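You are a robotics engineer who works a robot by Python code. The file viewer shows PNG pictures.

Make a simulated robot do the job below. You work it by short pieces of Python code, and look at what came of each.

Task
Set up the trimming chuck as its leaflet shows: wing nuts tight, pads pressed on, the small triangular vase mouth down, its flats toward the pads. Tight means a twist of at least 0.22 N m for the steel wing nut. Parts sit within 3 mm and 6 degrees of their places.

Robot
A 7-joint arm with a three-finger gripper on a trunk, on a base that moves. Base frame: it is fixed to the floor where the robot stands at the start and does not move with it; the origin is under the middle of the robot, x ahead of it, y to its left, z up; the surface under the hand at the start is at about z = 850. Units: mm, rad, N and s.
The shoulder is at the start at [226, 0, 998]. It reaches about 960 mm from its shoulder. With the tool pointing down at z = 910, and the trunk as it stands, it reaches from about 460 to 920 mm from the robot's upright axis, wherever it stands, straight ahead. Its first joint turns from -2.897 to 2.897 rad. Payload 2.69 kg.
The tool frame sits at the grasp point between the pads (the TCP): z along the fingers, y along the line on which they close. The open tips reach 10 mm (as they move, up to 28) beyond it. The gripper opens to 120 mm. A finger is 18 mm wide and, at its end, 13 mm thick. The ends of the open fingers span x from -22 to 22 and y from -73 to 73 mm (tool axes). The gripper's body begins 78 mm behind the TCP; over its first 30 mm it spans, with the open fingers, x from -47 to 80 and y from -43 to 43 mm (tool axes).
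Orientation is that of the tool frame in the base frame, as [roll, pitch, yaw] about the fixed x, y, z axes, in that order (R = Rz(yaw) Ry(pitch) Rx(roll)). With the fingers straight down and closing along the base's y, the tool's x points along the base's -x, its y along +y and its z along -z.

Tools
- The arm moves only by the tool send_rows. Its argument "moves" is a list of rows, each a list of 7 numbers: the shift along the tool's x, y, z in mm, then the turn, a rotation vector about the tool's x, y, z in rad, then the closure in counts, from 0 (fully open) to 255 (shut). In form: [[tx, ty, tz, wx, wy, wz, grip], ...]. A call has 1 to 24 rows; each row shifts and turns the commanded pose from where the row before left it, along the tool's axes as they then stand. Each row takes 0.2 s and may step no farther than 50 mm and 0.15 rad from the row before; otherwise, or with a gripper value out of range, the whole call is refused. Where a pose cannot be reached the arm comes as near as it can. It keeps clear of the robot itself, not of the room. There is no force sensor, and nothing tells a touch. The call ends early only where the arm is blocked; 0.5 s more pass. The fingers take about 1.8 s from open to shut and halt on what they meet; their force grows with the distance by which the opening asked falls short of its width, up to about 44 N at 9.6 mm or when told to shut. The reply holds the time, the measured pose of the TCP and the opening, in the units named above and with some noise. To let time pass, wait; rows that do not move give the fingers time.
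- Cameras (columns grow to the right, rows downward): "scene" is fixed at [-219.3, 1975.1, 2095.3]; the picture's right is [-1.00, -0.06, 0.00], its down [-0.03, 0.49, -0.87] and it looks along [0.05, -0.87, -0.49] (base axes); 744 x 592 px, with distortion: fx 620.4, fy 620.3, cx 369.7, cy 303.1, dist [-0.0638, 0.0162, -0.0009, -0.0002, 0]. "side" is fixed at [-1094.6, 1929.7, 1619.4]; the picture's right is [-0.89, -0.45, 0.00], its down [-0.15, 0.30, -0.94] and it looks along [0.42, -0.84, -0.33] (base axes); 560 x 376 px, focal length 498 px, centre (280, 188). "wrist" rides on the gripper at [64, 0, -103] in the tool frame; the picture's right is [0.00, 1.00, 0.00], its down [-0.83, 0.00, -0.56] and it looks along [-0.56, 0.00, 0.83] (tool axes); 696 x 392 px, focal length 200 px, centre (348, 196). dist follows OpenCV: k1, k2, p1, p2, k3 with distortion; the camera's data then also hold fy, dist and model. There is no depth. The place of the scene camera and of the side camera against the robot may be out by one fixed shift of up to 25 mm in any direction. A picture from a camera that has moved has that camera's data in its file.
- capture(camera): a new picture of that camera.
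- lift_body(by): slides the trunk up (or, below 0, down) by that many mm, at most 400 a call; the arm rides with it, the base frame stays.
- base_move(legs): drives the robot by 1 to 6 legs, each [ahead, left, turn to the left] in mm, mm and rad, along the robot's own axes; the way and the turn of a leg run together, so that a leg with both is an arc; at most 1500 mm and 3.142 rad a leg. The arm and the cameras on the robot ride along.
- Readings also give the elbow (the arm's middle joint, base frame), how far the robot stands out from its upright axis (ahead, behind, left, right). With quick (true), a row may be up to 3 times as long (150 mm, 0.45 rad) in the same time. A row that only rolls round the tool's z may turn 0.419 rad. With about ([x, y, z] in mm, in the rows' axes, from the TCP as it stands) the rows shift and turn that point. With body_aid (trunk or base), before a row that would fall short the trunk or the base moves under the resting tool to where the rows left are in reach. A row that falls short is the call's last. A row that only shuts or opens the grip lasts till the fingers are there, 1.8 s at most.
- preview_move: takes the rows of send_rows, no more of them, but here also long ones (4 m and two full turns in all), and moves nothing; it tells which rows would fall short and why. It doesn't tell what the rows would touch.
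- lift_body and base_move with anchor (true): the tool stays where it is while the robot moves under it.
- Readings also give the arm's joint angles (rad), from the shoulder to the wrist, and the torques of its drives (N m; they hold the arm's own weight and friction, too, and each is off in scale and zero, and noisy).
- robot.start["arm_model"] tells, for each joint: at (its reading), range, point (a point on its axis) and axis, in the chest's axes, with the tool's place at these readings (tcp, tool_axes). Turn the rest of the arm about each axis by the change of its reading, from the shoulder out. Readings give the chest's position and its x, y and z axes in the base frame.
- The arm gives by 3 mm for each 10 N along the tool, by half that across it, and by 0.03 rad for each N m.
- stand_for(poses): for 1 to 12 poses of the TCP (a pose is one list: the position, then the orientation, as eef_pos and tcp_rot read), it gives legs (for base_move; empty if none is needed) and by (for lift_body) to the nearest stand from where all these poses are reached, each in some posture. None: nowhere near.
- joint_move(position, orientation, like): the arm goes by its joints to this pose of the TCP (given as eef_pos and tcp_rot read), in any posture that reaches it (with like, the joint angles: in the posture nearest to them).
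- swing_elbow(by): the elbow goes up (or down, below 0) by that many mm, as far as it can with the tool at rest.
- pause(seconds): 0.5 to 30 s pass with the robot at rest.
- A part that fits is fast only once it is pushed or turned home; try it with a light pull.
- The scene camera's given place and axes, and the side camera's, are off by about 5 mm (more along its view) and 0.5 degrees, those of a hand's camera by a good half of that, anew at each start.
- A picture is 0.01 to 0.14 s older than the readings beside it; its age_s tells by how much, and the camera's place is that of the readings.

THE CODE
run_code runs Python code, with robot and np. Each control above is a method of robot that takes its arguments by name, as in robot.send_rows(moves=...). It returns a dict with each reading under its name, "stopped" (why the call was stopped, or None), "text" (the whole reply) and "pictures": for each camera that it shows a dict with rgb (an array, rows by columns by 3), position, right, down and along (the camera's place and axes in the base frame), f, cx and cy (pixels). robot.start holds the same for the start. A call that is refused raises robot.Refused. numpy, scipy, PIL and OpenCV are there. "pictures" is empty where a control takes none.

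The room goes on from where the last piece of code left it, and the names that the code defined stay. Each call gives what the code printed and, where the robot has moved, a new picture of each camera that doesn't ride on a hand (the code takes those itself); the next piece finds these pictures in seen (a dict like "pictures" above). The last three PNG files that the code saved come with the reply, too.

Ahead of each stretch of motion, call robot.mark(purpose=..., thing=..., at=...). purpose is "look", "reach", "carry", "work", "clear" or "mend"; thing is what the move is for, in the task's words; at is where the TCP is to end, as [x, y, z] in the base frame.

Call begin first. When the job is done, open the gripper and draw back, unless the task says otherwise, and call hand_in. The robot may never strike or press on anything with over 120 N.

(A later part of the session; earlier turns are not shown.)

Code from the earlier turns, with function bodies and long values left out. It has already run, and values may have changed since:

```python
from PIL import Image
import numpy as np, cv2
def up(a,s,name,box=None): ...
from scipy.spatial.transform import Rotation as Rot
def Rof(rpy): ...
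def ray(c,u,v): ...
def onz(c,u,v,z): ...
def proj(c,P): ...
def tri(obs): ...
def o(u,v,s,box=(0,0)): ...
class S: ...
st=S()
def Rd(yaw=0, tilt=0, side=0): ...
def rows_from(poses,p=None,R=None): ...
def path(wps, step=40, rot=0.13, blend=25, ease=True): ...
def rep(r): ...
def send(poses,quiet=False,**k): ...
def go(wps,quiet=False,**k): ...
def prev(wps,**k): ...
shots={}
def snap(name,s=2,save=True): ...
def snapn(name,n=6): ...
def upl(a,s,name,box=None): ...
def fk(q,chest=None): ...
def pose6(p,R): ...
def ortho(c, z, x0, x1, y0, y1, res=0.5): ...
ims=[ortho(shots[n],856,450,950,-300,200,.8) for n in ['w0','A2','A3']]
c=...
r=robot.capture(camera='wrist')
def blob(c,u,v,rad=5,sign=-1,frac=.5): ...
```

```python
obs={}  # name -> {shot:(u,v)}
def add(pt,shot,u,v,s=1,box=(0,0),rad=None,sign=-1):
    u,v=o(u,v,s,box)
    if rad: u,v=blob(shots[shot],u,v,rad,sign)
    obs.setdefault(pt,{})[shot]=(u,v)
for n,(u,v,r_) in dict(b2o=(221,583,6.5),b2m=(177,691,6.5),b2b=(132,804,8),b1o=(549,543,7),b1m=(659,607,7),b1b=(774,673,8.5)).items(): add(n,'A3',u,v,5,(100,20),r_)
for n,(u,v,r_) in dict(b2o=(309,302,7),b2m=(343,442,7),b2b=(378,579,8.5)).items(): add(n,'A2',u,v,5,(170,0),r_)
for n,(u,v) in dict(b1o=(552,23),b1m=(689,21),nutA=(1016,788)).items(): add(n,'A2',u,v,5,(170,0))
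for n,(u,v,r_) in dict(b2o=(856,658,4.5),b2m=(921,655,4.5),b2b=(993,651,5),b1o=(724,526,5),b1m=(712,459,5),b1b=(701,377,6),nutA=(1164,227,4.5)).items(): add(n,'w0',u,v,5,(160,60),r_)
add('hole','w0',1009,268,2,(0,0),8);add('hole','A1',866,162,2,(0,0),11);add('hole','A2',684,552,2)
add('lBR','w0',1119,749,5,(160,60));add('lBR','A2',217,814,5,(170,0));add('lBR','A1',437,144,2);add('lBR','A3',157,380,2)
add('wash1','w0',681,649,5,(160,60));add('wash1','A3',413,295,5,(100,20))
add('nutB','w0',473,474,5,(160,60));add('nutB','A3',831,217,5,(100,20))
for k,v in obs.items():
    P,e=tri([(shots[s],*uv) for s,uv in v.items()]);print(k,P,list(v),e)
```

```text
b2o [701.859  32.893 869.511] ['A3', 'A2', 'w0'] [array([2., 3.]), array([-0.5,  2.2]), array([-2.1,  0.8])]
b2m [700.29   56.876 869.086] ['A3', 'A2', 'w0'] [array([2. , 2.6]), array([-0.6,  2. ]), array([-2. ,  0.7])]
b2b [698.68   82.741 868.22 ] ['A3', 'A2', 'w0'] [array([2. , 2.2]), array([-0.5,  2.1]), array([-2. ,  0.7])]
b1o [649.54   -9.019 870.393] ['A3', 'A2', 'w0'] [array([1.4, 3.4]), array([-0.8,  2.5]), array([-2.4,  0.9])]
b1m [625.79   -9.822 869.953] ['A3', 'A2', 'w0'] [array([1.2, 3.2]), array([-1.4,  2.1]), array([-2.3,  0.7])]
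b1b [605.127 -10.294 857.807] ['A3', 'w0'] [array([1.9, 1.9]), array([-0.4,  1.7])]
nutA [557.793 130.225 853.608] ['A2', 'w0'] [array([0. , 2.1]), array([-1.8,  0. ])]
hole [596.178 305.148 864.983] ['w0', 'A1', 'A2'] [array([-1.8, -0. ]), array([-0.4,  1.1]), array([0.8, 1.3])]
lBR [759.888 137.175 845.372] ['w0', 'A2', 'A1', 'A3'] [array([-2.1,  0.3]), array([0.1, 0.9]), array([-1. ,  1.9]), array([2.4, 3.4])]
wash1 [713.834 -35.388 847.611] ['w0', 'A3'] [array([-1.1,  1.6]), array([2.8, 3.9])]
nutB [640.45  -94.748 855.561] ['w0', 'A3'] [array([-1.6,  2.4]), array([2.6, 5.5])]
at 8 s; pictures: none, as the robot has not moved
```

```python
from scipy.optimize import least_squares
# gripper mask (open)
def gmask(c):
    m=np.ones((392,696),np.uint8)
    cv2.fillPoly(m,[np.array([(0,392),(60,385),(150,288),(255,288),(262,275),(460,275),(470,288),(578,288),(665,392)])],0)
    wd=c.get('w',120)
    if wd>115:
        cv2.fillPoly(m,[np.array([(190,292),(152,215),(195,195),(235,158),(262,158),(268,192),(228,240),(268,282)])],0)
        cv2.fillPoly(m,[np.array([(455,292),(470,260),(432,205),(448,138),(485,140),(525,175),(578,188),(545,292)])],0)
    else: m[110:,150:580]=0
    return m
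def plane_img(c,O,e1,e2,n1,n2,res):
    a,b=np.meshgrid(np.arange(n1)*res,np.arange(n2)*res)
    P=O+a.reshape(-1,1)*e1+b.reshape(-1,1)*e2
    uv=proj(c,P).astype(np.float32);dep=(P-c['position'])@c['along'];uv[dep<20]=-100
    U,V=uv[:,0].reshape(a.shape),uv[:,1].reshape(a.shape)
    im=cv2.remap(c['rgb'].astype(np.float32).mean(2),U,V,cv2.INTER_CUBIC)
    m=cv2.remap(gmask(c),U,V,cv2.INTER_NEAREST,borderValue=0)
    J=np.abs(np.gradient(U,axis=1)*np.gradient(V,axis=0)-np.gradient(U,axis=0)*np.gradient(V,axis=1))
    return im,m,np.sqrt(J)/res
def match_plane(names,O,e1,e2,n1,n2,res,tag,cams=None,srch=12,half=11,thr=.88,minres=.35,maxf=150):
    cams=cams or shots
    I={}
    for n in names:
        im,m,J=plane_img(cams[n],O,e1,e2,n1,n2,res)
        m=cv2.erode((m*(J>minres)).astype(np.uint8),np.ones((2*half+3,2*half+3),np.uint8),borderValue=0)
        I[n]=(cv2.GaussianBlur(im,(0,0),1.3)-cv2.GaussianBlur(im,(0,0),6),m,J)
    out={};used=[]
    for n in names:
        im,m,J=I[n]
        pts=cv2.goodFeaturesToTrack(im,maxf,.02,12,mask=m,blockSize=9)
        if pts is None: continue
        for x,y in pts[:,0].astype(int):
            if any(np.hypot(x-a,y-b)<12 for a,b in used): continue
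            T=im[y-half:y+half+1,x-half:x+half+1];d={}
            for k in names:
                if k==n or not I[k][1][y,x]: continue
                if min(x,y)<half+srch or x>=n1-half-srch or y>=n2-half-srch: continue
                W=I[k][0][y-half-srch:y+half+srch+1,x-half-srch:x+half+srch+1]
                C=cv2.matchTemplate(W,T,cv2.TM_CCOEFF_NORMED);j,i=np.unravel_index(C.argmax(),C.shape)
                if C[j,i]<thr or min(i,j)<1 or max(i,j)>2*srch-1: continue
                g=np.array([C[j,i+1]-C[j,i-1],C[j+1,i]-C[j-1,i]])/2
                H=np.array([[C[j,i+1]+C[j,i-1]-2*C[j,i],(C[j+1,i+1]+C[j-1,i-1]-C[j+1,i-1]-C[j-1,i+1])/4],[0,C[j+1,i]+C[j-1,i]-2*C[j,i]]]);H[1,0]=H[0,1]
                if np.linalg.eigvalsh(H).max()>-.012: continue
                dd=-np.linalg.solve(H,g)
                d[k]=tuple(proj(cams[k],O+(x+i-srch+dd[0])*res*e1+(y+j-srch+dd[1])*res*e2))
            if d:
                d[n]=tuple(proj(cams[n],O+x*res*e1+y*res*e2));used.append((x,y));out[f'{tag}{len(out)}']=d
    return out
add('lBL','L1',*( (1740-1-279, 980-1-975)),2.5); add('lBL','w0',1197,396,2); add('lBL','A1',873,459,2)
add('lBR','L1',1740-1-1364,980-1-966,2.5)
add('pad8','L1',1740-1-1300,980-1-525,2.5);add('pad8','A1',228,449,2)
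add('n8a','L1',1740-1-1176,980-1-570,2.5);add('n8a','A2',69,596,2)
for k in ['lBL','lBR','pad8','n8a']:
    v=obs[k];P,e=tri([(shots[s],*uv) for s,uv in v.items()]);print(k,P,list(v),e)
```

```text
lBL [724.652 561.552 846.693] ['L1', 'w0', 'A1'] [array([ 1.2, -2.4]), array([-0.8, -0.7]), array([-0.5,  1.5])]
lBR [760.669 137.364 844.673] ['w0', 'A2', 'A1', 'A3', 'L1'] [array([-2.1,  0.4]), array([-0.1,  0.9]), array([-0.8,  2.5]), array([2.5, 3.2]), array([-0.8, -1.3])]
pad8 [849.654 160.707 994.995] ['L1', 'A1'] [array([-0.1,  0.1]), array([ 0.2, -0.1])]
n8a [834.497 213.48  980.822] ['L1', 'A2'] [array([-0.2,  0.7]), array([ 1.6, -0.5])]
at 8 s; pictures: none, as the robot has not moved
```

```python
def tp_(k): return tri([(shots[s],*uv) for s,uv in obs[k].items()])[0]
O=tp_('lBR');e1=tp_('lBL')-O;e1/=np.linalg.norm(e1);e2=tp_('pad8')-O;e2-=e1*(e2@e1);e2/=np.linalg.norm(e2)
LP=(O,e1,e2)
m1=match_plane(['L1','A1','A2','w0','A3'],O-20*e1-20*e2,e1,e2,620,440,.75,'lf',minres=.25)
m2=match_plane(['A2','A3','w0','A1'],np.array([460,-280,851.]),np.array([1.,0,0]),np.array([0,1.,0]),700,800,.7,'tr',thr=.8,half=9,maxf=400)
print(len(m1),len(m2))
R0c=np.array([[0,1,0],[-.8317,0,-.5552],[-.5552,0,.8317]]).T
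R0c=Rot.from_matrix(R0c).as_matrix()
def Rcam(c): return Rot.from_matrix(np.stack([c['right'],c['down'],c['along']],1)).as_matrix()
def ba(allobs,names,sp=.5,sr=1.5e-3,src='cam',free_f=True,verbose=True,x0=None):
    keys=[k for k,v in allobs.items() if sum(s in names for s in v)>=2]
    P0=np.array([tri([(shots[s],*uv) for s,uv in allobs[k].items() if s in names])[0] for k in keys])
    ii=[];jj=[];uv=[]
    for i,k in enumerate(keys):
        for s,q in allobs[k].items():
            if s in names: ii.append(i);jj.append(names.index(s));uv.append(q)
    ii=np.array(ii);jj=np.array(jj);uv=np.array(uv);N=len(names)
    if src=='cam': C0=np.array([shots[n]['position'] for n in names]);R0=np.array([Rcam(shots[n]) for n in names])
    elif src=='tcp': C0=np.array([shots[n]['tcp']+shots[n]['R']@[64,0,-103] for n in names]);R0=np.array([shots[n]['R']@R0c for n in names])
    else: C0=np.array([shots[n]['cp']+shots[n]['cR']@[64,0,-103] for n in names]);R0=np.array([shots[n]['cR']@R0c for n in names])
    def unpack(x):
        g=x[:10];d=x[10:10+6*N].reshape(N,6);P=P0+x[10+6*N:].reshape(-1,3)
        Rs=R0@Rot.from_rotvec(d[:,3:]*1e-3).as_matrix()
        C=C0+d[:,:3]+Rs@g[:3];Rs=Rs@Rot.from_rotvec(g[3:6]*1e-3).as_matrix()
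        return g,d,P,C,Rs
    def res(x):
        g,d,P,C,Rs=unpack(x)
        X=np.einsum('nji,nj->ni',Rs[jj],P[ii]-C[jj]);xy=X[:,:2]/X[:,2:]
        r2=(xy**2).sum(1,keepdims=True)
        e=(200.5+g[6])*xy*(1+g[7]*1e-3*r2)+[348+g[8],196+g[9]]-uv
        e=e/.3; nn=np.linalg.norm(e,axis=1,keepdims=True)+1e-9; e=e*np.sqrt(np.log1p((nn/1.5)**2))*1.5/nn
        pr=np.r_[g[:3]/3,g[3:6]/8,g[6]/(2 if free_f else .01),g[7]/(5 if free_f else .01),g[8:10]/.7,(d[:,:3]/sp).ravel(),(d[:,3:]/sr*1e-3).ravel()]
        return np.r_[e.ravel(),pr]
    from scipy.sparse import lil_matrix
    nx=10+6*N+3*len(keys);Sp=lil_matrix((2*len(ii)+10+6*N,nx),dtype=int)
    for n,(i,j) in enumerate(zip(ii,jj)):
        for r in (2*n,2*n+1): Sp[r,:10]=1;Sp[r,10+6*j:16+6*j]=1;Sp[r,10+6*N+3*i:13+6*N+3*i]=1
    for k in range(10): Sp[2*len(ii)+k,k]=1
    for j in range(N):
        for k in range(3): Sp[2*len(ii)+10+3*j+k,10+6*j+k]=1;Sp[2*len(ii)+10+3*N+3*j+k,13+6*j+k]=1
    from scipy.optimize._numdiff import approx_derivative,group_columns
    grp=group_columns(Sp);x=np.zeros(nx);lam=1e-3;f=res(x)
    for it in range(60):
        J=approx_derivative(res,x,method='2-point',abs_step=1e-5,sparsity=(Sp,grp));H=(J.T@J).toarray();gr=J.T@f
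        while True:
            dx=-np.linalg.solve(H+lam*np.eye(nx),gr);f2=res(x+dx)
            if f2@f2<f@f or lam>1e6: break
            lam*=5
        done=f@f-f2@f2<1e-3;x=x+dx;f=f2;lam/=5
        if done: break
    g,d,P,C,Rs=unpack(x);sd=np.sqrt(np.diag(np.linalg.inv(H+1e-6*np.eye(nx))))
    if verbose:
        print(src,'cost',round(f@f,1),'prior',round((f[2*len(ii):]**2).sum(),1),'nobs',len(ii),'med',np.median(np.abs(f[:2*len(ii)]))*.3);print('g',g);print('sd',sd[:10]);print(d)
    return dict(g=g,d=d,P=dict(zip(keys,P)),C=C,R=Rs,names=names)
allobs={**obs,**m1,**m2}
for src in ['cam','tcp','cmd']:
    b=ba(allobs,['w0','L1','A1','A2','A3'],src=src,sp=.8)
    print({k:b['P'][k] for k in ['hole','b2o','b2b','b1o','wash1','lBR']})
```

```text
148 43
cam cost 136.1 prior 18.4 nobs 473 med 0.022636485272285838
g [-2.813  2.956 -0.39  -2.827 -1.185 -0.265 -0.664 -0.761 -0.579 -0.208]
sd [0.814 1.076 1.789 1.926 1.98  2.445 0.71  0.886 0.324 0.358]
[[ 0.217 -0.201  0.068  0.342 -0.438  0.422]
 [-0.736 -0.138  0.407  0.271 -0.524 -1.095]
 [ 0.227  0.747 -0.019 -0.434  1.005 -1.065]
 [ 0.042 -0.454  0.127  0.61   0.766 -2.248]
 [ 0.25   0.047 -0.584 -0.889 -0.85   3.976]]
{'hole': array([599.044, 304.905, 868.692]), 'b2o': array([702.962,  34.205, 873.425]), 'b2b': array([699.134,  83.485, 873.165]), 'b1o': array([651.035,  -7.514, 873.961]), 'wash1': array([709.416, -33.729, 858.607]), 'lBR': array([760.084, 138.405, 851.188])}
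tcp cost 142.4 prior 14.1 nobs 473 med 0.02243107930868358
g [-2.84   2.684 -0.874 -5.393  1.627 -2.821 -0.704 -1.276 -0.41  -0.009]
sd [0.813 1.072 1.787 1.925 1.979 2.441 0.708 0.881 0.324 0.358]
[[ 0.172 -0.205 -0.476  0.377  1.07  -1.79 ]
 [-0.44   0.385  0.699  0.1    0.314 -0.773]
 [ 0.372 -0.313 -0.878  0.283 -0.447 -0.435]
 [ 0.127  0.168  0.426 -0.138 -0.056 -0.184]
 [-0.221 -0.022  0.225 -0.811 -0.824  3.082]]
{'hole': array([600.188, 304.316, 869.36 ]), 'b2o': array([704.243,  32.879, 873.572]), 'b2b': array([700.451,  82.301, 873.372]), 'b1o': array([652.085,  -8.9  , 874.108]), 'wash1': array([710.446, -35.237, 858.848]), 'lBR': array([761.473, 137.31 , 851.704])}
cmd cost 131.5 prior 11.9 nobs 473 med 0.021963862088024682
g [-2.819  2.615 -0.509 -5.64   1.008 -4.579  0.206  0.057 -0.333 -0.268]
sd [0.811 1.074 1.792 1.923 1.973 2.444 0.705 0.893 0.321 0.357]
[[ 0.098  0.01  -0.701 -0.015  0.061 -0.59 ]
 [-0.817 -0.176  0.859  0.633 -0.304 -0.255]
 [ 0.421  0.803 -0.258 -0.51   0.47  -1.074]
 [ 0.858 -0.594 -0.299 -0.195 -0.442  0.805]
 [-0.559 -0.042  0.4   -0.112  0.251  0.953]]
{'hole': array([601.906, 304.503, 866.742]), 'b2o': array([705.979,  32.567, 872.322]), 'b2b': array([702.206,  82.031, 872.042]), 'b1o': array([653.67 ,  -9.169, 873.185]), 'wash1': array([712.642, -35.483, 856.974]), 'lBR': array([763.757, 137.274, 849.556])}
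at 8 s; pictures: none, as the robot has not moved
```

```python
c=shots['A2']
upl(c['rgb'],12,'a.png',(190,150,280,250))
upl(shots['A1']['rgb'],10,'b.png',(425,135,535,265))
g=np.array([-2.8,2.7,-.5,-5,1,-3])
def camtool(g):
    return dict(position=np.array([64,0,-103])+R0c@g[:3],**dict(zip(['right','down','along'],(R0c@Rot.from_rotvec(np.array(g[3:6])*1e-3).as_matrix()).T)),f=200.3,cx=347.5,cy=195.5)
ct=camtool(g);print(ct['position'])
for P in [(9,-60,10),(-9,-60,10)]: print(P,(proj(ct,P)-[190,150]+.5)*12)
for P in [(22,60,10),(4,60,10),(-4,60,10),(-22,60,10)]: print(P,(proj(ct,P)-[425,135]+.5)*10)
```

```text
[  62.032   -2.8   -104.915]
(9, -60, 10) [793.654 157.553]
(-9, -60, 10) [874.933 452.775]
(22, 60, 10) [298.181  84.08 ]
(4, 60, 10) [213.153 359.406]
(-4, 60, 10) [179.519 468.317]
(-22, 60, 10) [111.574 688.327]
at 8 s; pictures: a.png, b.png
```

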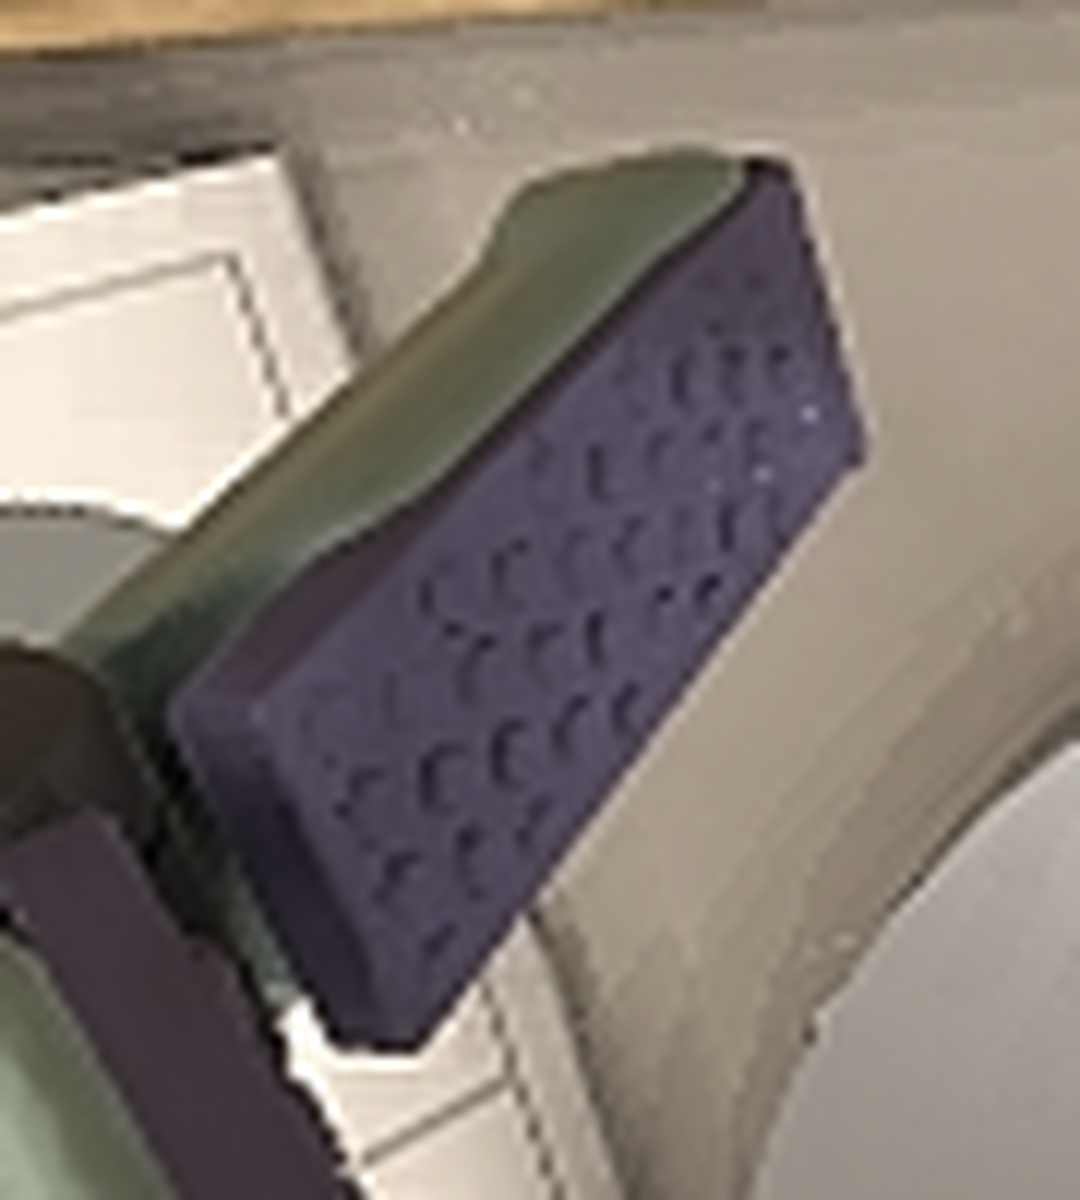

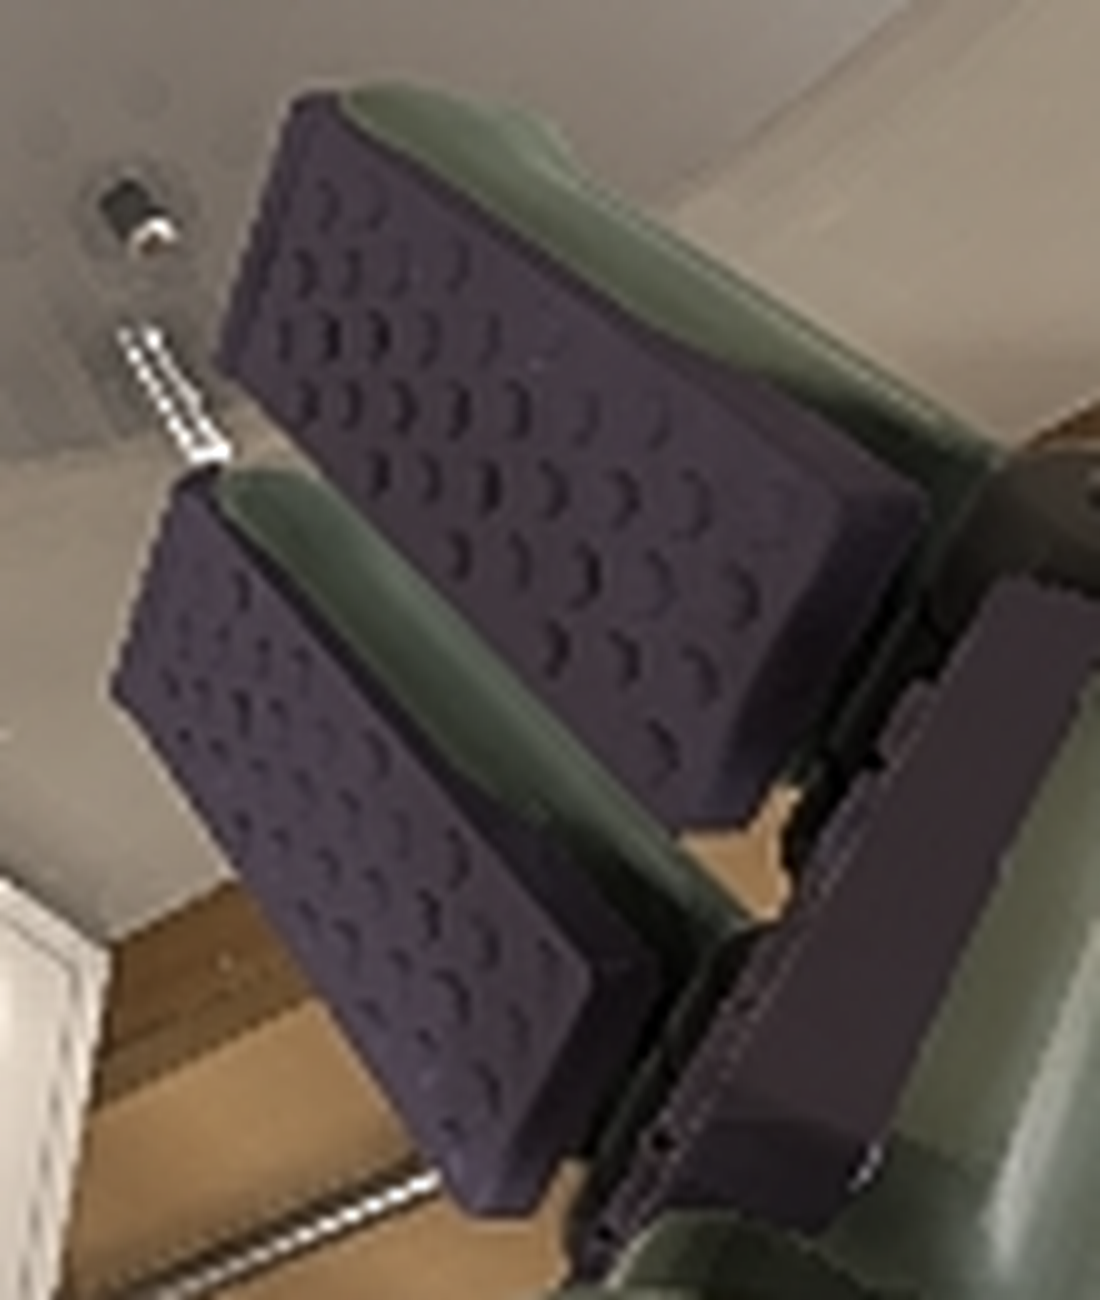

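```python
G=np.array([-2.8,2.6,-.6,-5,1,-3.])
def mount(g=None):
    g=G if g is None else g
    return np.array([64,0,-103])+R0c@g[:3],R0c@Rot.from_rotvec(np.array(g[3:6])*1e-3).as_matrix()
def mkcam(p,R,rgb=None,w=120):
    t,Rm=mount();Rc=R@Rm
    return dict(position=p+R@t,right=Rc[:,0],down=Rc[:,1],along=Rc[:,2],f=200.2,cx=347.55,cy=195.6,rgb=rgb,tp=np.array(p,float),tR=R,w=w)
cams={}
def cal(n,wc=.33):
    c=shots[n]
    Rg=Rcam(c)@Rot.from_rotvec([2.6e-3,-2.5e-3,2.5e-3]).as_matrix()@R0c.T; pg=c['position']-Rcam(c)@R0c.T@np.array([64,0,-103.])
    ws=np.array([(1-wc)/2,(1-wc)/2,wc])
    p=ws@np.array([pg,c['tcp'],c['cp']]);R=Rot.from_matrix([Rg,c['R'],c['cR']]).mean(ws).as_matrix()
    cams[n]=mkcam(p,R,c['rgb'],c['w']);return cams[n]
for n in shots: cal(n)
def basis(a):
    a=np.array(a,float);a/=np.linalg.norm(a);e=np.cross(a,[0,1,0] if abs(a[2])>.9 else [0,0,1]);e/=np.linalg.norm(e);return a,e,np.cross(a,e)
def circ(c,r,a=(0,0,1),n=48):
    a,e,f=basis(a);t=np.arange(n)*2*np.pi/n
    return np.array(c,float)+r*(np.outer(np.cos(t),e)+np.outer(np.sin(t),f))
def revol(c,a,prof,n=48):
    a=np.array(a,float)/np.linalg.norm(a)
    return np.vstack([circ(np.array(c)+a*s,r,a,n) for s,r in prof])
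def segs(kind,uv):
    n=len(uv)
    if kind=='hull':
        h=cv2.convexHull(uv.astype(np.float32),returnPoints=False).ravel();return list(zip(h,np.roll(h,-1)))
    if kind=='loop': return list(zip(range(n),np.roll(np.arange(n),-1)))
    return list(zip(range(n-1),range(1,n)))
def efit(model,x0,sd,cs,rng=(4,3,2,1.5,1.2),chan=None,ok=None,minpk=4,verbose=True):
    x0=np.array(x0,float);x=x0.copy();sd=np.array(sd,float)
    for k in rng:
        D=[]
        for ci,c in enumerate(cs):
            im=c['rgb'].astype(np.float32)
            if chan is not None: im=(im@np.array(chan,np.float32))[...,None]
            for mi,(kind,P) in enumerate(model(x,c)):
                uv=proj(c,P);acc=0
                for i,j in segs(kind,uv):
                    L=np.linalg.norm(uv[j]-uv[i])
                    if L<1e-6: continue
                    t=(uv[j]-uv[i])/L;nn=np.array([t[1],-t[0]])
                    ss=np.arange(acc,L,1.0);acc=(acc-L)%1.0
                    for s in ss:
                        q=uv[i]+t*s
                        if not(2<q[0]<im.shape[1]-3 and 1<q[1]<im.shape[0]-3): continue
                        if ok is not None and not ok(ci,mi,q): continue
                        ds=np.arange(-k-.75,k+.76,.25);Q=(q+np.outer(ds,nn)).astype(np.float32)
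                        pr=cv2.remap(im,Q[:,:1].copy(),Q[:,1:].copy(),cv2.INTER_CUBIC).reshape(len(ds),-1)
                        gr=np.linalg.norm(pr[4:]-pr[:-4],axis=1);dd=ds[2:-2]
                        m=np.argmax(gr*np.exp(-.5*(dd/k)**2))
                        while 0<m<len(gr)-1 and max(gr[m-1],gr[m+1])>gr[m]: m+=1 if gr[m+1]>gr[m-1] else -1
                        if m==0 or m==len(gr)-1 or gr[m]<minpk: continue
                        den=gr[m-1]+gr[m+1]-2*gr[m];off=dd[m]+(.25*.5*(gr[m-1]-gr[m+1])/den if den<0 else 0)
                        D.append((ci,mi,i,j,s/L,*(q+nn*off),*nn))
        D=np.array(D);I=D[:,:4].astype(int)
        def res(z):
            xx=x0+z*sd;e=np.zeros(len(D))
            for ci,c in enumerate(cs):
                for mi,(kind,P) in enumerate(model(xx,c)):
                    m=(I[:,0]==ci)&(I[:,1]==mi)
                    if not m.any(): continue
                    uv=proj(c,P);q=uv[I[m,2]]*(1-D[m,4:5])+uv[I[m,3]]*D[m,4:5]
                    e[m]=((q-D[m,5:7])*D[m,7:9]).sum(1)
            sc_=max(.35,k/4);e=np.sign(e)*np.sqrt(np.log1p((e/sc_)**2))*sc_/.7
            return np.r_[e,z]
        s=least_squares(res,(x-x0)/sd,diff_step=None,x_scale=1.0,method='lm');x=x0+s.x*sd
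    er=np.sqrt(np.diag(np.linalg.inv(s.jac.T@s.jac)))*sd
    if verbose: print('fit',x,'\n  sd',er,'n',len(D),'medres',round(float(np.median(np.abs(s.fun[:len(D)]))*.7),2))
    return x
def view(c,items,name=None,s=8,box=None,pad=14,size=None):
    uvs=[(k,np.atleast_2d(proj(c,P))) for k,P in items]
    if box is None:
        A=np.vstack([u for k,u in uvs]);H,W=c['rgb'].shape[:2]
        box=(max(0,int(A[:,0].min()-pad)),max(0,int(A[:,1].min()-pad)),min(W,int(A[:,0].max()+pad)),min(H,int(A[:,1].max()+pad)))
    if size: s=max(1,int(size/max(box[2]-box[0],box[3]-box[1])))
    im=cv2.resize(np.ascontiguousarray(c['rgb'][box[1]:box[3],box[0]:box[2]]),None,fx=s,fy=s,interpolation=cv2.INTER_CUBIC)
    for k,uv in uvs:
        q=((uv-box[:2]+.5)*s-.5)
        if k=='pts':
            for a in q: cv2.drawMarker(im,tuple(int(v) for v in a.round()),(0,255,0),cv2.MARKER_CROSS,10,1)
        else:
            for i,j in segs(k,uv): cv2.line(im,tuple(int(v) for v in (q[i]*16).round()),tuple(int(v) for v in (q[j]*16).round()),(0,255,255),1,cv2.LINE_AA,4)
    cv2.putText(im,f'{box[:2]} x{s}',(4,14),0,.5,(255,0,255),1)
    if name: Image.fromarray(im).save(name)
    return im
def sheet(ims,name):
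    H=max(i.shape[0] for i in ims)
    Image.fromarray(np.hstack([np.pad(i,((0,H-i.shape[0]),(0,6),(0,0))) for i in ims])).save(name)
def dirv(yaw,pitch=0):
    y,p=np.radians([yaw,pitch]);return np.array([np.cos(y)*np.cos(p),np.sin(y)*np.cos(p),np.sin(p)])
def m_cone(x,c):
    a=dirv(x[3],x[4])
    return [('hull',revol(x[:3],a,[(0,x[5]),(x[6],x[5]),(x[7],x[8])]))]
print(onz(cams['A3'],378,112,870),onz(cams['A3'],379,148,870))
xc=efit(m_cone,[522,-105,871,124,0,14,20,38,8],[5,5,5,10,5,3,5,5,3],[cams['A3'],cams['w0']],chan=(.5,.5,-1.2),rng=(6,5,4,3,2,1.5,1.2))
it=m_cone(xc,None)+[('hull',revol(xc[:3],dirv(*xc[3:5]),[(0,6),(-9,6)]))]
sheet([view(cams[n],it,s=10) for n in ['A3','w0']],'a.png')
```

```text
Traceback (most recent call last):
  File "code17", line 16, in <module>
    for n in shots: cal(n)
                    ~~~^^^
  File "code17", line 15, in cal
    cams[n]=mkcam(p,R,c['rgb'],c['w']);return cams[n]
                               ~^^^^^
KeyError: 'w'
at 8 s; pictures: none, as the robot has not moved
```

```python
shots['w0']['w']=120
for n in shots: cal(n)
def basis(a):
    a=np.array(a,float);a/=np.linalg.norm(a);e=np.cross(a,[0,1,0] if abs(a[2])>.9 else [0,0,1]);e/=np.linalg.norm(e);return a,e,np.cross(a,e)
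def circ(c,r,a=(0,0,1),n=48):
    a,e,f=basis(a);t=np.arange(n)*2*np.pi/n
    return np.array(c,float)+r*(np.outer(np.cos(t),e)+np.outer(np.sin(t),f))
def revol(c,a,prof,n=48):
    a=np.array(a,float)/np.linalg.norm(a)
    return np.vstack([circ(np.array(c)+a*s,r,a,n) for s,r in prof])
def segs(kind,uv):
    n=len(uv)
    if kind=='hull':
        h=cv2.convexHull(uv.astype(np.float32),returnPoints=False).ravel();return list(zip(h,np.roll(h,-1)))
    if kind=='loop': return list(zip(range(n),np.roll(np.arange(n),-1)))
    return list(zip(range(n-1),range(1,n)))
def efit(model,x0,sd,cs,rng=(4,3,2,1.5,1.2),chan=None,ok=None,minpk=4,verbose=True):
    x0=np.array(x0,float);x=x0.copy();sd=np.array(sd,float)
    for k in rng:
        D=[]
        for ci,c in enumerate(cs):
            im=c['rgb'].astype(np.float32)
            if chan is not None: im=np.ascontiguousarray(im@np.array(chan,np.float32))
            for mi,(kind,P) in enumerate(model(x,c)):
                uv=proj(c,P);acc=0
                for i,j in segs(kind,uv):
                    L=np.linalg.norm(uv[j]-uv[i])
                    if L<1e-6: continue
                    t=(uv[j]-uv[i])/L;nn=np.array([t[1],-t[0]])
                    ss=np.arange(acc,L,1.0);acc=(acc-L)%1.0
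                    for s in ss:
                        q=uv[i]+t*s
                        if not(2<q[0]<im.shape[1]-3 and 1<q[1]<im.shape[0]-3): continue
                        if ok is not None and not ok(ci,mi,q): continue
                        ds=np.arange(-k-.75,k+.76,.25);Q=(q+np.outer(ds,nn)).astype(np.float32)
                        pr=cv2.remap(im,Q[:,:1].copy(),Q[:,1:].copy(),cv2.INTER_CUBIC).reshape(len(ds),-1)
                        gr=np.linalg.norm(pr[4:]-pr[:-4],axis=1);dd=ds[2:-2]
                        m=np.argmax(gr*np.exp(-.5*(dd/k)**2))
                        while 0<m<len(gr)-1 and max(gr[m-1],gr[m+1])>gr[m]: m+=1 if gr[m+1]>gr[m-1] else -1
                        if m==0 or m==len(gr)-1 or gr[m]<minpk: continue
                        den=gr[m-1]+gr[m+1]-2*gr[m];off=dd[m]+(.25*.5*(gr[m-1]-gr[m+1])/den if den<0 else 0)
                        D.append((ci,mi,i,j,s/L,*(q+nn*off),*nn))
        D=np.array(D);I=D[:,:4].astype(int)
        def res(z):
            xx=x0+(z-10)*sd;e=np.zeros(len(D))
            for ci,c in enumerate(cs):
                for mi,(kind,P) in enumerate(model(xx,c)):
                    m=(I[:,0]==ci)&(I[:,1]==mi)
                    if not m.any(): continue
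                    uv=proj(c,P);q=uv[I[m,2]]*(1-D[m,4:5])+uv[I[m,3]]*D[m,4:5]
                    e[m]=((q-D[m,5:7])*D[m,7:9]).sum(1)
            sc_=max(.35,k/4);e=np.sign(e)*np.sqrt(np.log1p((e/sc_)**2))*sc_/.7
            return np.r_[e,z-10]
        s=least_squares(res,(x-x0)/sd+10,diff_step=1e-5,method='lm');x=x0+(s.x-10)*sd
    er=np.sqrt(np.diag(np.linalg.inv(s.jac.T@s.jac)))*sd
    if verbose: print('fit',x,'\n  sd',er,'n',len(D),'medres',round(float(np.median(np.abs(s.fun[:len(D)]))*.7),2))
    return x
def view(c,items,name=None,s=8,box=None,pad=14,size=None,draw=True):
    uvs=[(k,np.atleast_2d(proj(c,P))) for k,P in items]
    if box is None:
        A=np.vstack([u for k,u in uvs]);H,W=c['rgb'].shape[:2]
        box=(max(0,int(A[:,0].min()-pad)),max(0,int(A[:,1].min()-pad)),min(W,int(A[:,0].max()+pad)),min(H,int(A[:,1].max()+pad)))
    if size: s=max(1,int(size/max(box[2]-box[0],box[3]-box[1])))
    im=cv2.resize(np.ascontiguousarray(c['rgb'][box[1]:box[3],box[0]:box[2]]),None,fx=s,fy=s,interpolation=cv2.INTER_CUBIC)
    for k,uv in (uvs if draw else []):
        q=((uv-box[:2]+.5)*s-.5)
        if k=='pts':
            for a in q: cv2.drawMarker(im,tuple(int(v) for v in a.round()),(0,255,0),cv2.MARKER_CROSS,10,1)
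        else:
            for i,j in segs(k,uv): cv2.line(im,tuple(int(v) for v in (q[i]*16).round()),tuple(int(v) for v in (q[j]*16).round()),(0,255,255),1,cv2.LINE_AA,4)
    cv2.putText(im,f'{box[:2]} x{s}',(4,14),0,.5,(255,0,255),1)
    if name: Image.fromarray(im).save(name)
    return im
def sheet(ims,name):
    H=max(i.shape[0] for i in ims)
    Image.fromarray(np.hstack([np.pad(i,((0,H-i.shape[0]),(0,6),(0,0))) for i in ims])).save(name)
def dirv(yaw,pitch=0):
    y,p=np.radians([yaw,pitch]);return np.array([np.cos(y)*np.cos(p),np.sin(y)*np.cos(p),np.sin(p)])
def m_cone(x,c):
    a=dirv(x[3],x[4])
    return [('hull',revol(x[:3],a,[(0,x[5]),(x[6],x[5]),(x[7],x[8])]))]
print(onz(cams['A3'],378,112,870),onz(cams['A3'],379,148,870))
xc=efit(m_cone,[522,-105,871,124,0,14,20,38,8],[5,5,5,10,5,3,5,5,3],[cams['A3'],cams['w0']],chan=(.5,.5,-1.2),rng=(6,5,4,3,2,1.5,1.2))
it=m_cone(xc,None)+[('hull',revol(xc[:3],dirv(*xc[3:5]),[(0,6),(-9,6)]))]
sheet([view(cams[n],it,s=10) for n in ['A3','w0']],'a.png')
```

```text
[ 520.989 -111.479  870.   ] [500.786 -82.601 870.   ]
fit [ 520.036 -109.507  871.703  125.762   -2.531   13.066   18.712   33.476    7.524] 
  sd [0.266 0.341 1.047 0.67  2.083 0.107 0.749 0.465 0.284] n 208 medres 0.17
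at 8 s; pictures: a.png
```

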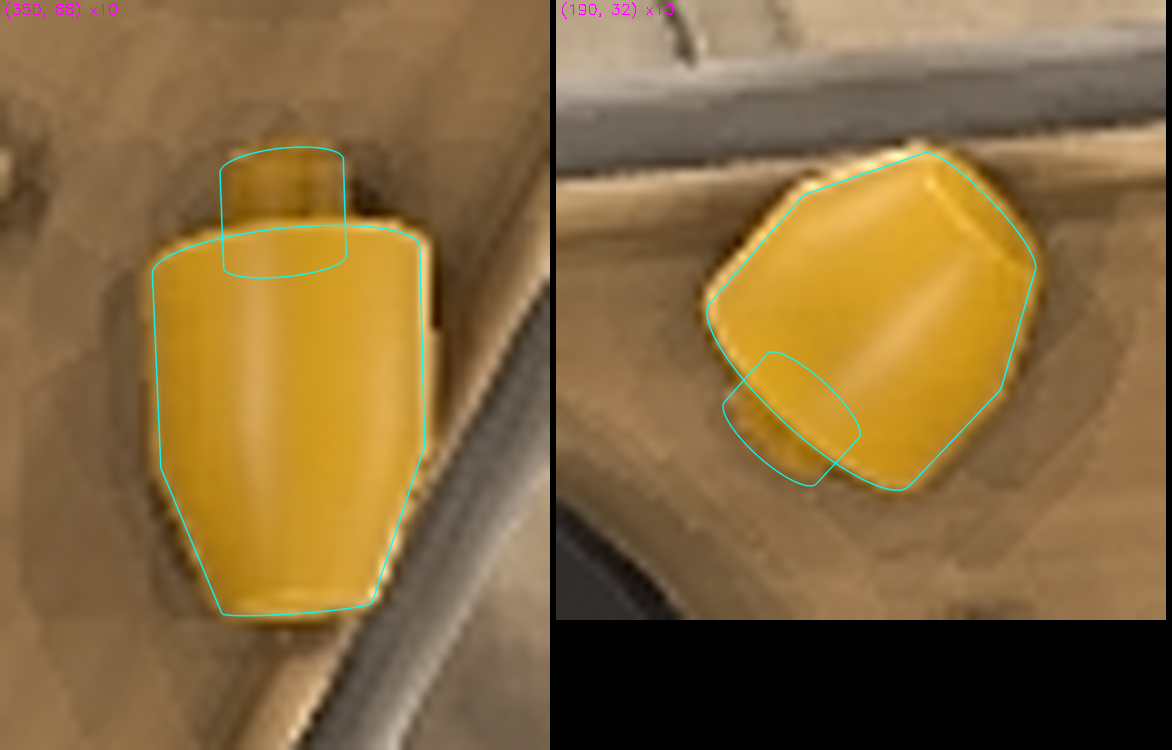

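```python
b=ba(allobs,['w0','L1','A1','A2','A3'],src='tcp',sp=.8,verbose=False)
T=np.array([P for k,P in b['P'].items() if k.startswith('tr')]);print(np.round(T[T[:,1]<110],1))
for yaw in [306,-54]:
    print(yaw); prev([([520,-55,955],Rd((122+yaw)/2,0),0),([520,-70,955],Rd(yaw,20),0),([507,-92,893],Rd(yaw,20),0)])
print(robot.preview_move(moves=[[0,0,0,0,0,-.3,0]]*8)['text'])
upl(shots['A2']['rgb'],12,'a.png',(400,60,480,160))
upl(shots['A3']['rgb'],10,'b.png',(350,60,450,190))
```

```text
[[ 705.5   34.3  873.5]
 [ 702.5   58.2  874.2]
 [ 703.2   85.3  872.6]
 [ 696.3   79.6  876.4]
 [ 484.9   94.6  861.4]
 [ 768.4   60.6  856.2]
 [ 627.4  -10.5  874.4]
 [ 547.1  -61.1  861.5]
 [ 509.5 -116.3  878.4]
 [ 494.4  -82.7  862.6]
 [ 550.5 -106.2  863.1]
 [ 566.1  -55.5  865. ]
 [ 692.8   19.3  857.4]
 [ 497.1 -105.7  872.6]
 [ 673.5  -64.8  857.4]
 [ 643.3 -152.8  858.7]
 [ 562.8  -15.2  864.5]
 [ 563.9 -113.2  862.4]
 [ 569.5 -100.2  863.5]
 [ 500.8 -114.1  872.2]
 [ 578.3  -66.3  857.3]
 [ 503.5  -78.5  864.8]
 [ 517.    -2.1  856.9]
 [ 686.4   86.5  856.7]
 [ 556.3   50.8  859.3]
 [ 559.7  -78.6  857. ]
 [ 523.9 -112.4  875.6]
 [ 613.5 -147.3  859.9]
 [ 565.6  -63.5  864.7]
 [ 543.7   -7.6  863.5]
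 [ 529.6 -101.9  873.2]
 [ 688.4  105.4  857.2]
 [ 702.8  -54.8  856.1]
 [ 599.7   -8.9  869.5]
 [ 551.2 -100.1  862.5]]
306
would fall short: row 21, 22, 23, 24 (row 21: the arm would meet the robot's body; short by 1.0 mm and 0.122 rad; the last pose is in reach with the trunk moved by -50.0 mm; with body_aid the robot looks for a place from which the rows are in reach)
-54
would fall short: row 24 (row 24: joint 4 at its end (1 is at the shoulder); short by 18.0 mm and 0.0 rad; the last pose is in reach with the trunk moved by -50.0 mm; with body_aid the robot looks for a place from which the rows are in reach)
every row is in reach
at 8 s; pictures: scene, side, a.png, b.png
```

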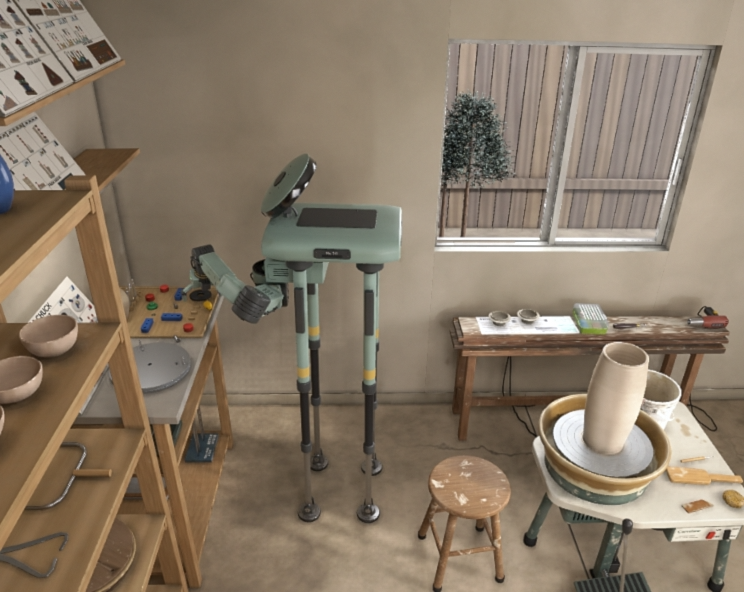

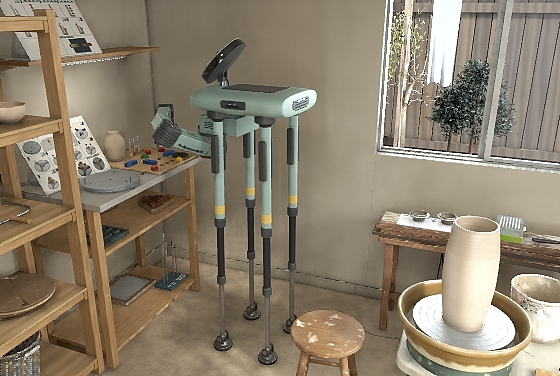

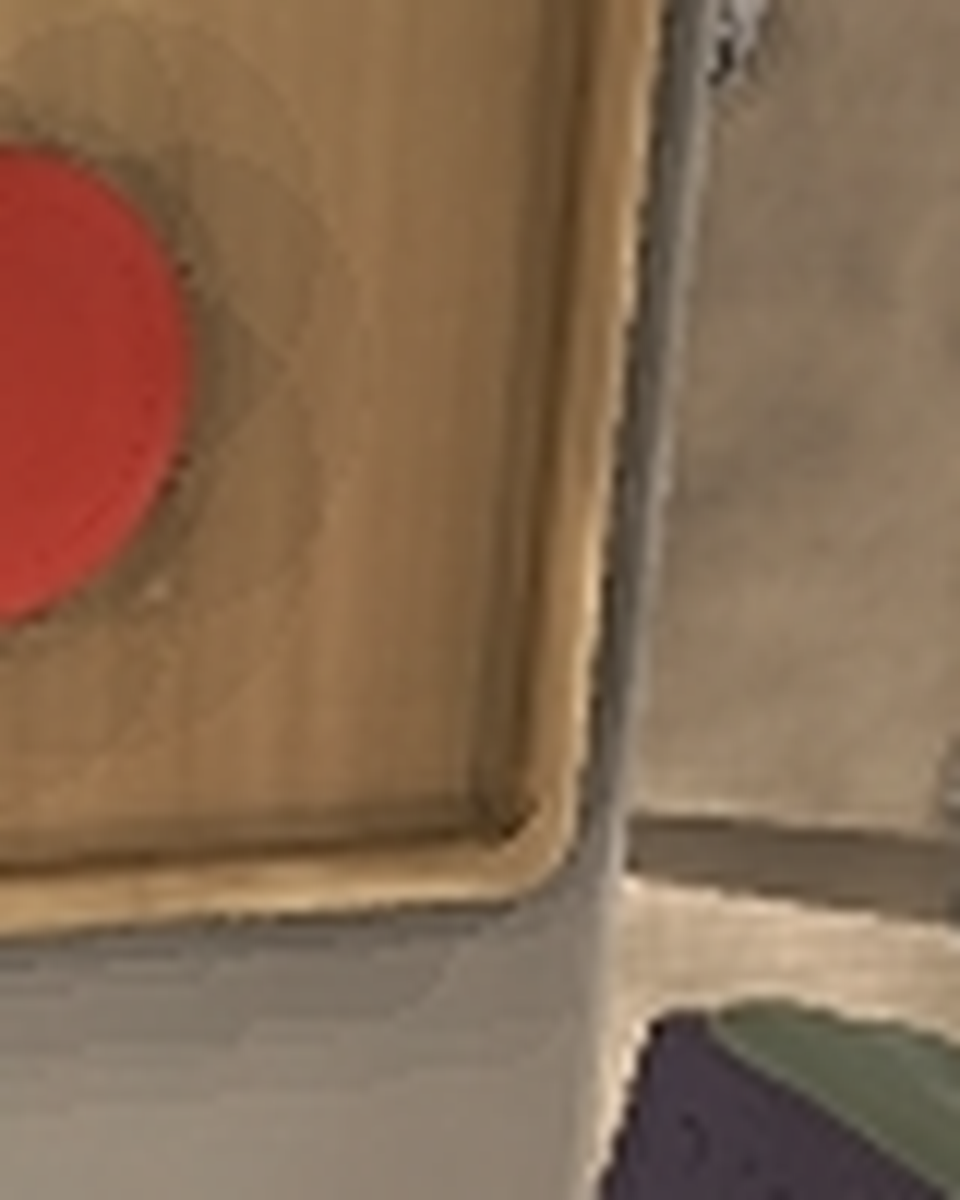

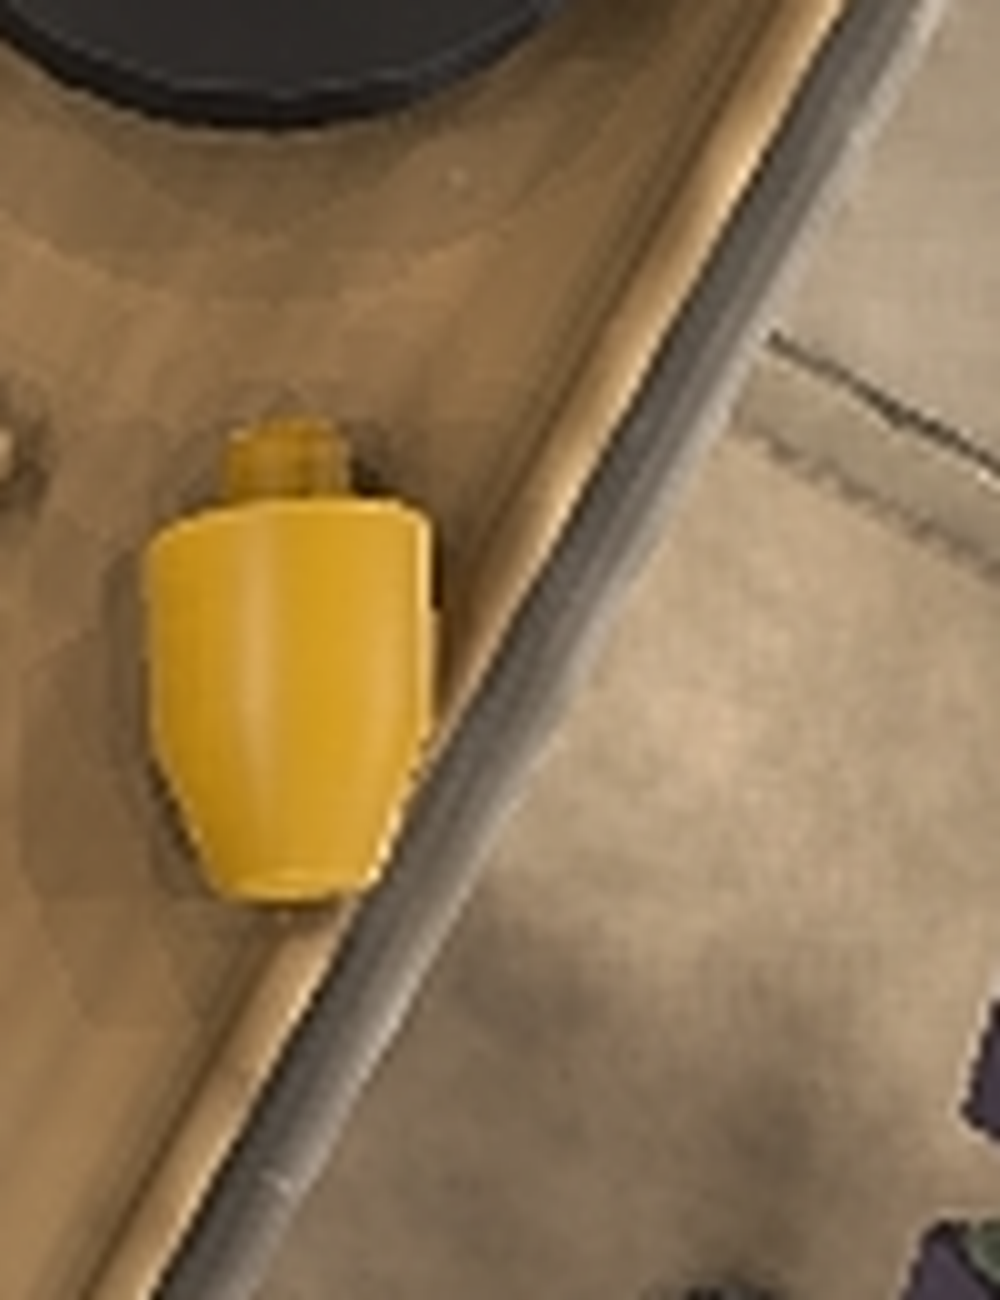

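```python
def cnt(wd): return int(round(255*(1-wd/120)))
def sync(r):
    st.last=r; print(r['text'])
robot.mark(purpose='reach',thing='yellow centre cone',at=[505,-88,892])
go([([512,-65,972],Rd(34,0),cnt(80)),([504.7,-88.2,980],Rd(-54.2,20),cnt(46))],rot=.145,blend=0)
r=robot.lift_body(by=-60); st.p=st.p+[0,0,-60]; rep(r); print(r['chest position'])
c=snapn('C1',4); cal('C1'); upl(c['rgb'],2,'C1.png')
```

```text
t 13.6 pos [506.0, -87.2, 979.1] err [ 1.3  1.  -0.9] rot err [-2. -1.  1.] w 50.8 stop None
   q [-1.014, 1.559, 0.805, 2.461, 1.147, 1.745, 2.557] tq [0.85, 9.97, -5.57, -6.35, 0.29, -0.17, 0.0] elbow [435.3, 292.7, 1020.5]
t 14.9 pos [505.4, -86.2, 919.9] err [ 0.7  2.  -0.1] rot err [-2.  1. -1.] w 46.0 stop None
   q [-1.016, 1.574, 0.796, 2.45, 1.133, 1.742, 2.56] tq [0.44, 9.89, -5.55, -6.41, 0.28, -0.39, -0.18] elbow [433.7, 296.1, 962.9]
[127.0, -0.5, 936.5]
at 15 s; pictures: scene, side, C1.png
```

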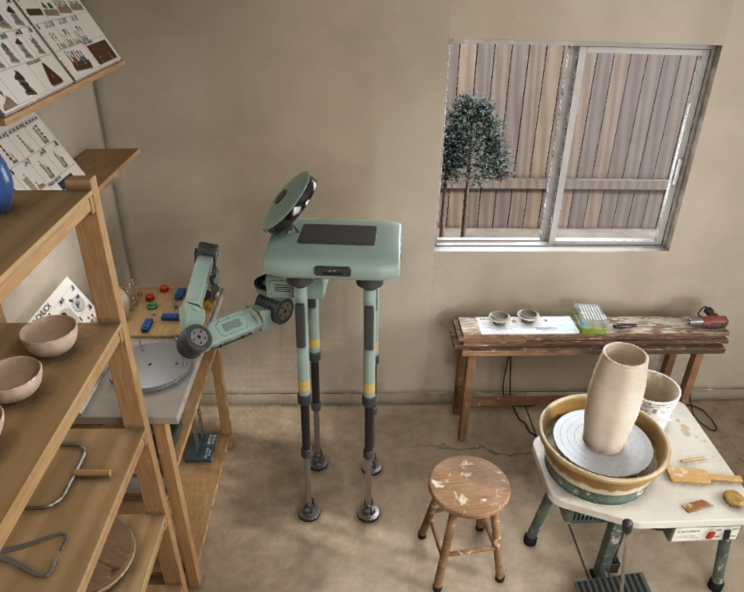

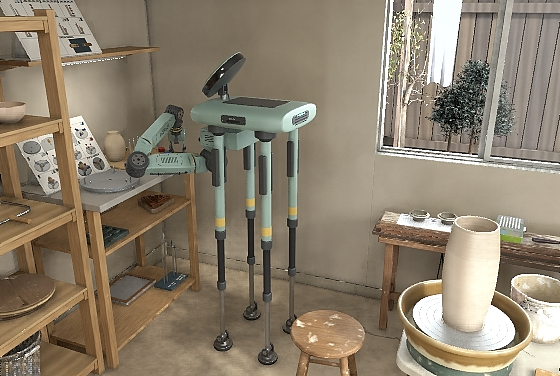

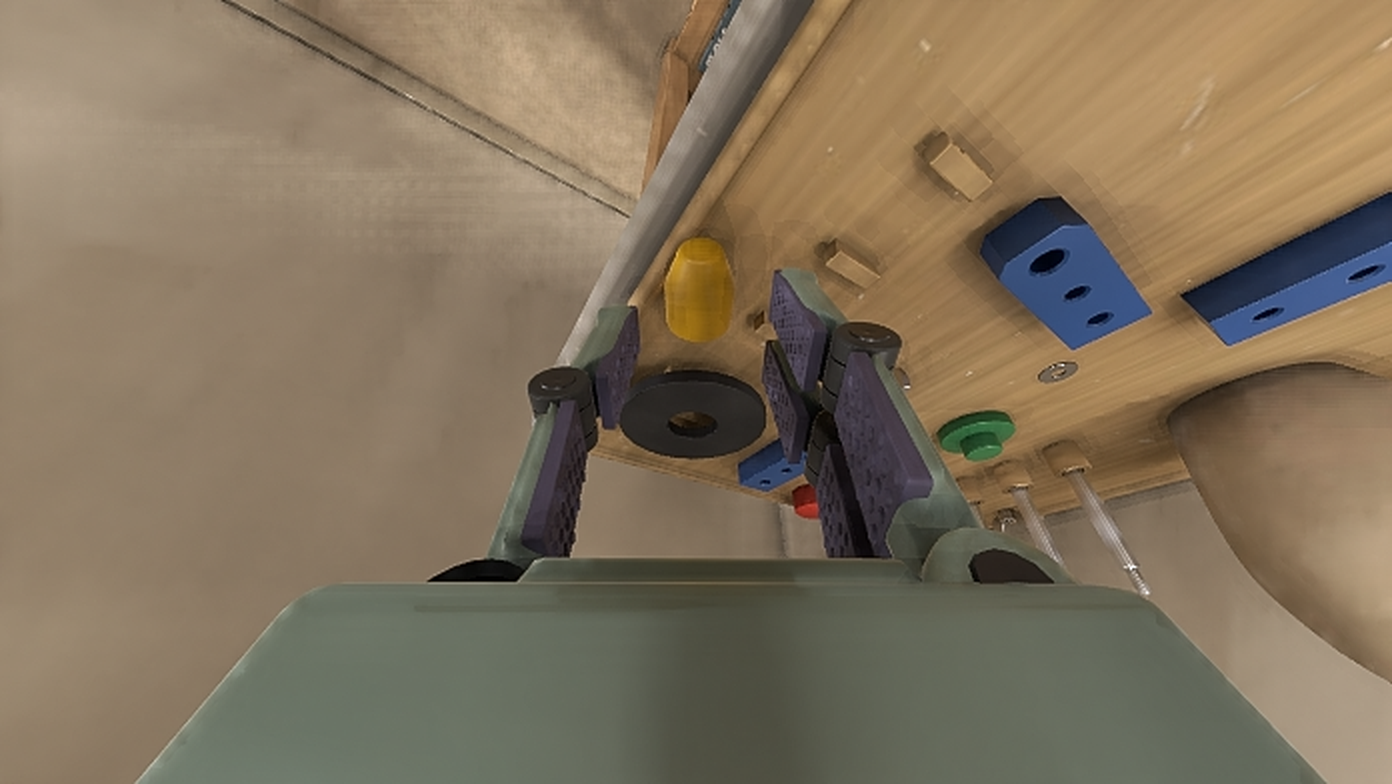

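```python
c=cams['C1'];ct=mkcam(np.zeros(3),np.eye(3),c['rgb'])
def tips(wd,L): 
    return [('pts',np.array([(9,-wd/2,L),(-9,-wd/2,L),(22,wd/2,L),(4,wd/2,L),(-4,wd/2,L),(-22,wd/2,L)]))]
xc2=efit(m_cone,[*xc[:3],125.7,0,14,19,34.5,8],[3,3,3,5,3,1,2,2,1],[cams['A3'],cams['w0'],c],rng=(3,2,1.5,1.2))
sheet([view(ct,tips(46,26),s=10,box=(300,110,410,215)),view(c,m_cone(xc2,None),s=10)],'a.png')
```

```text
fit [ 519.597 -110.089  868.874  124.427    1.617   13.962   18.208   33.632    8.478] 
  sd [0.139 0.175 0.29  0.365 0.901 0.081 0.559 0.233 0.198] n 366 medres 0.17
at 15 s; pictures: a.png
```

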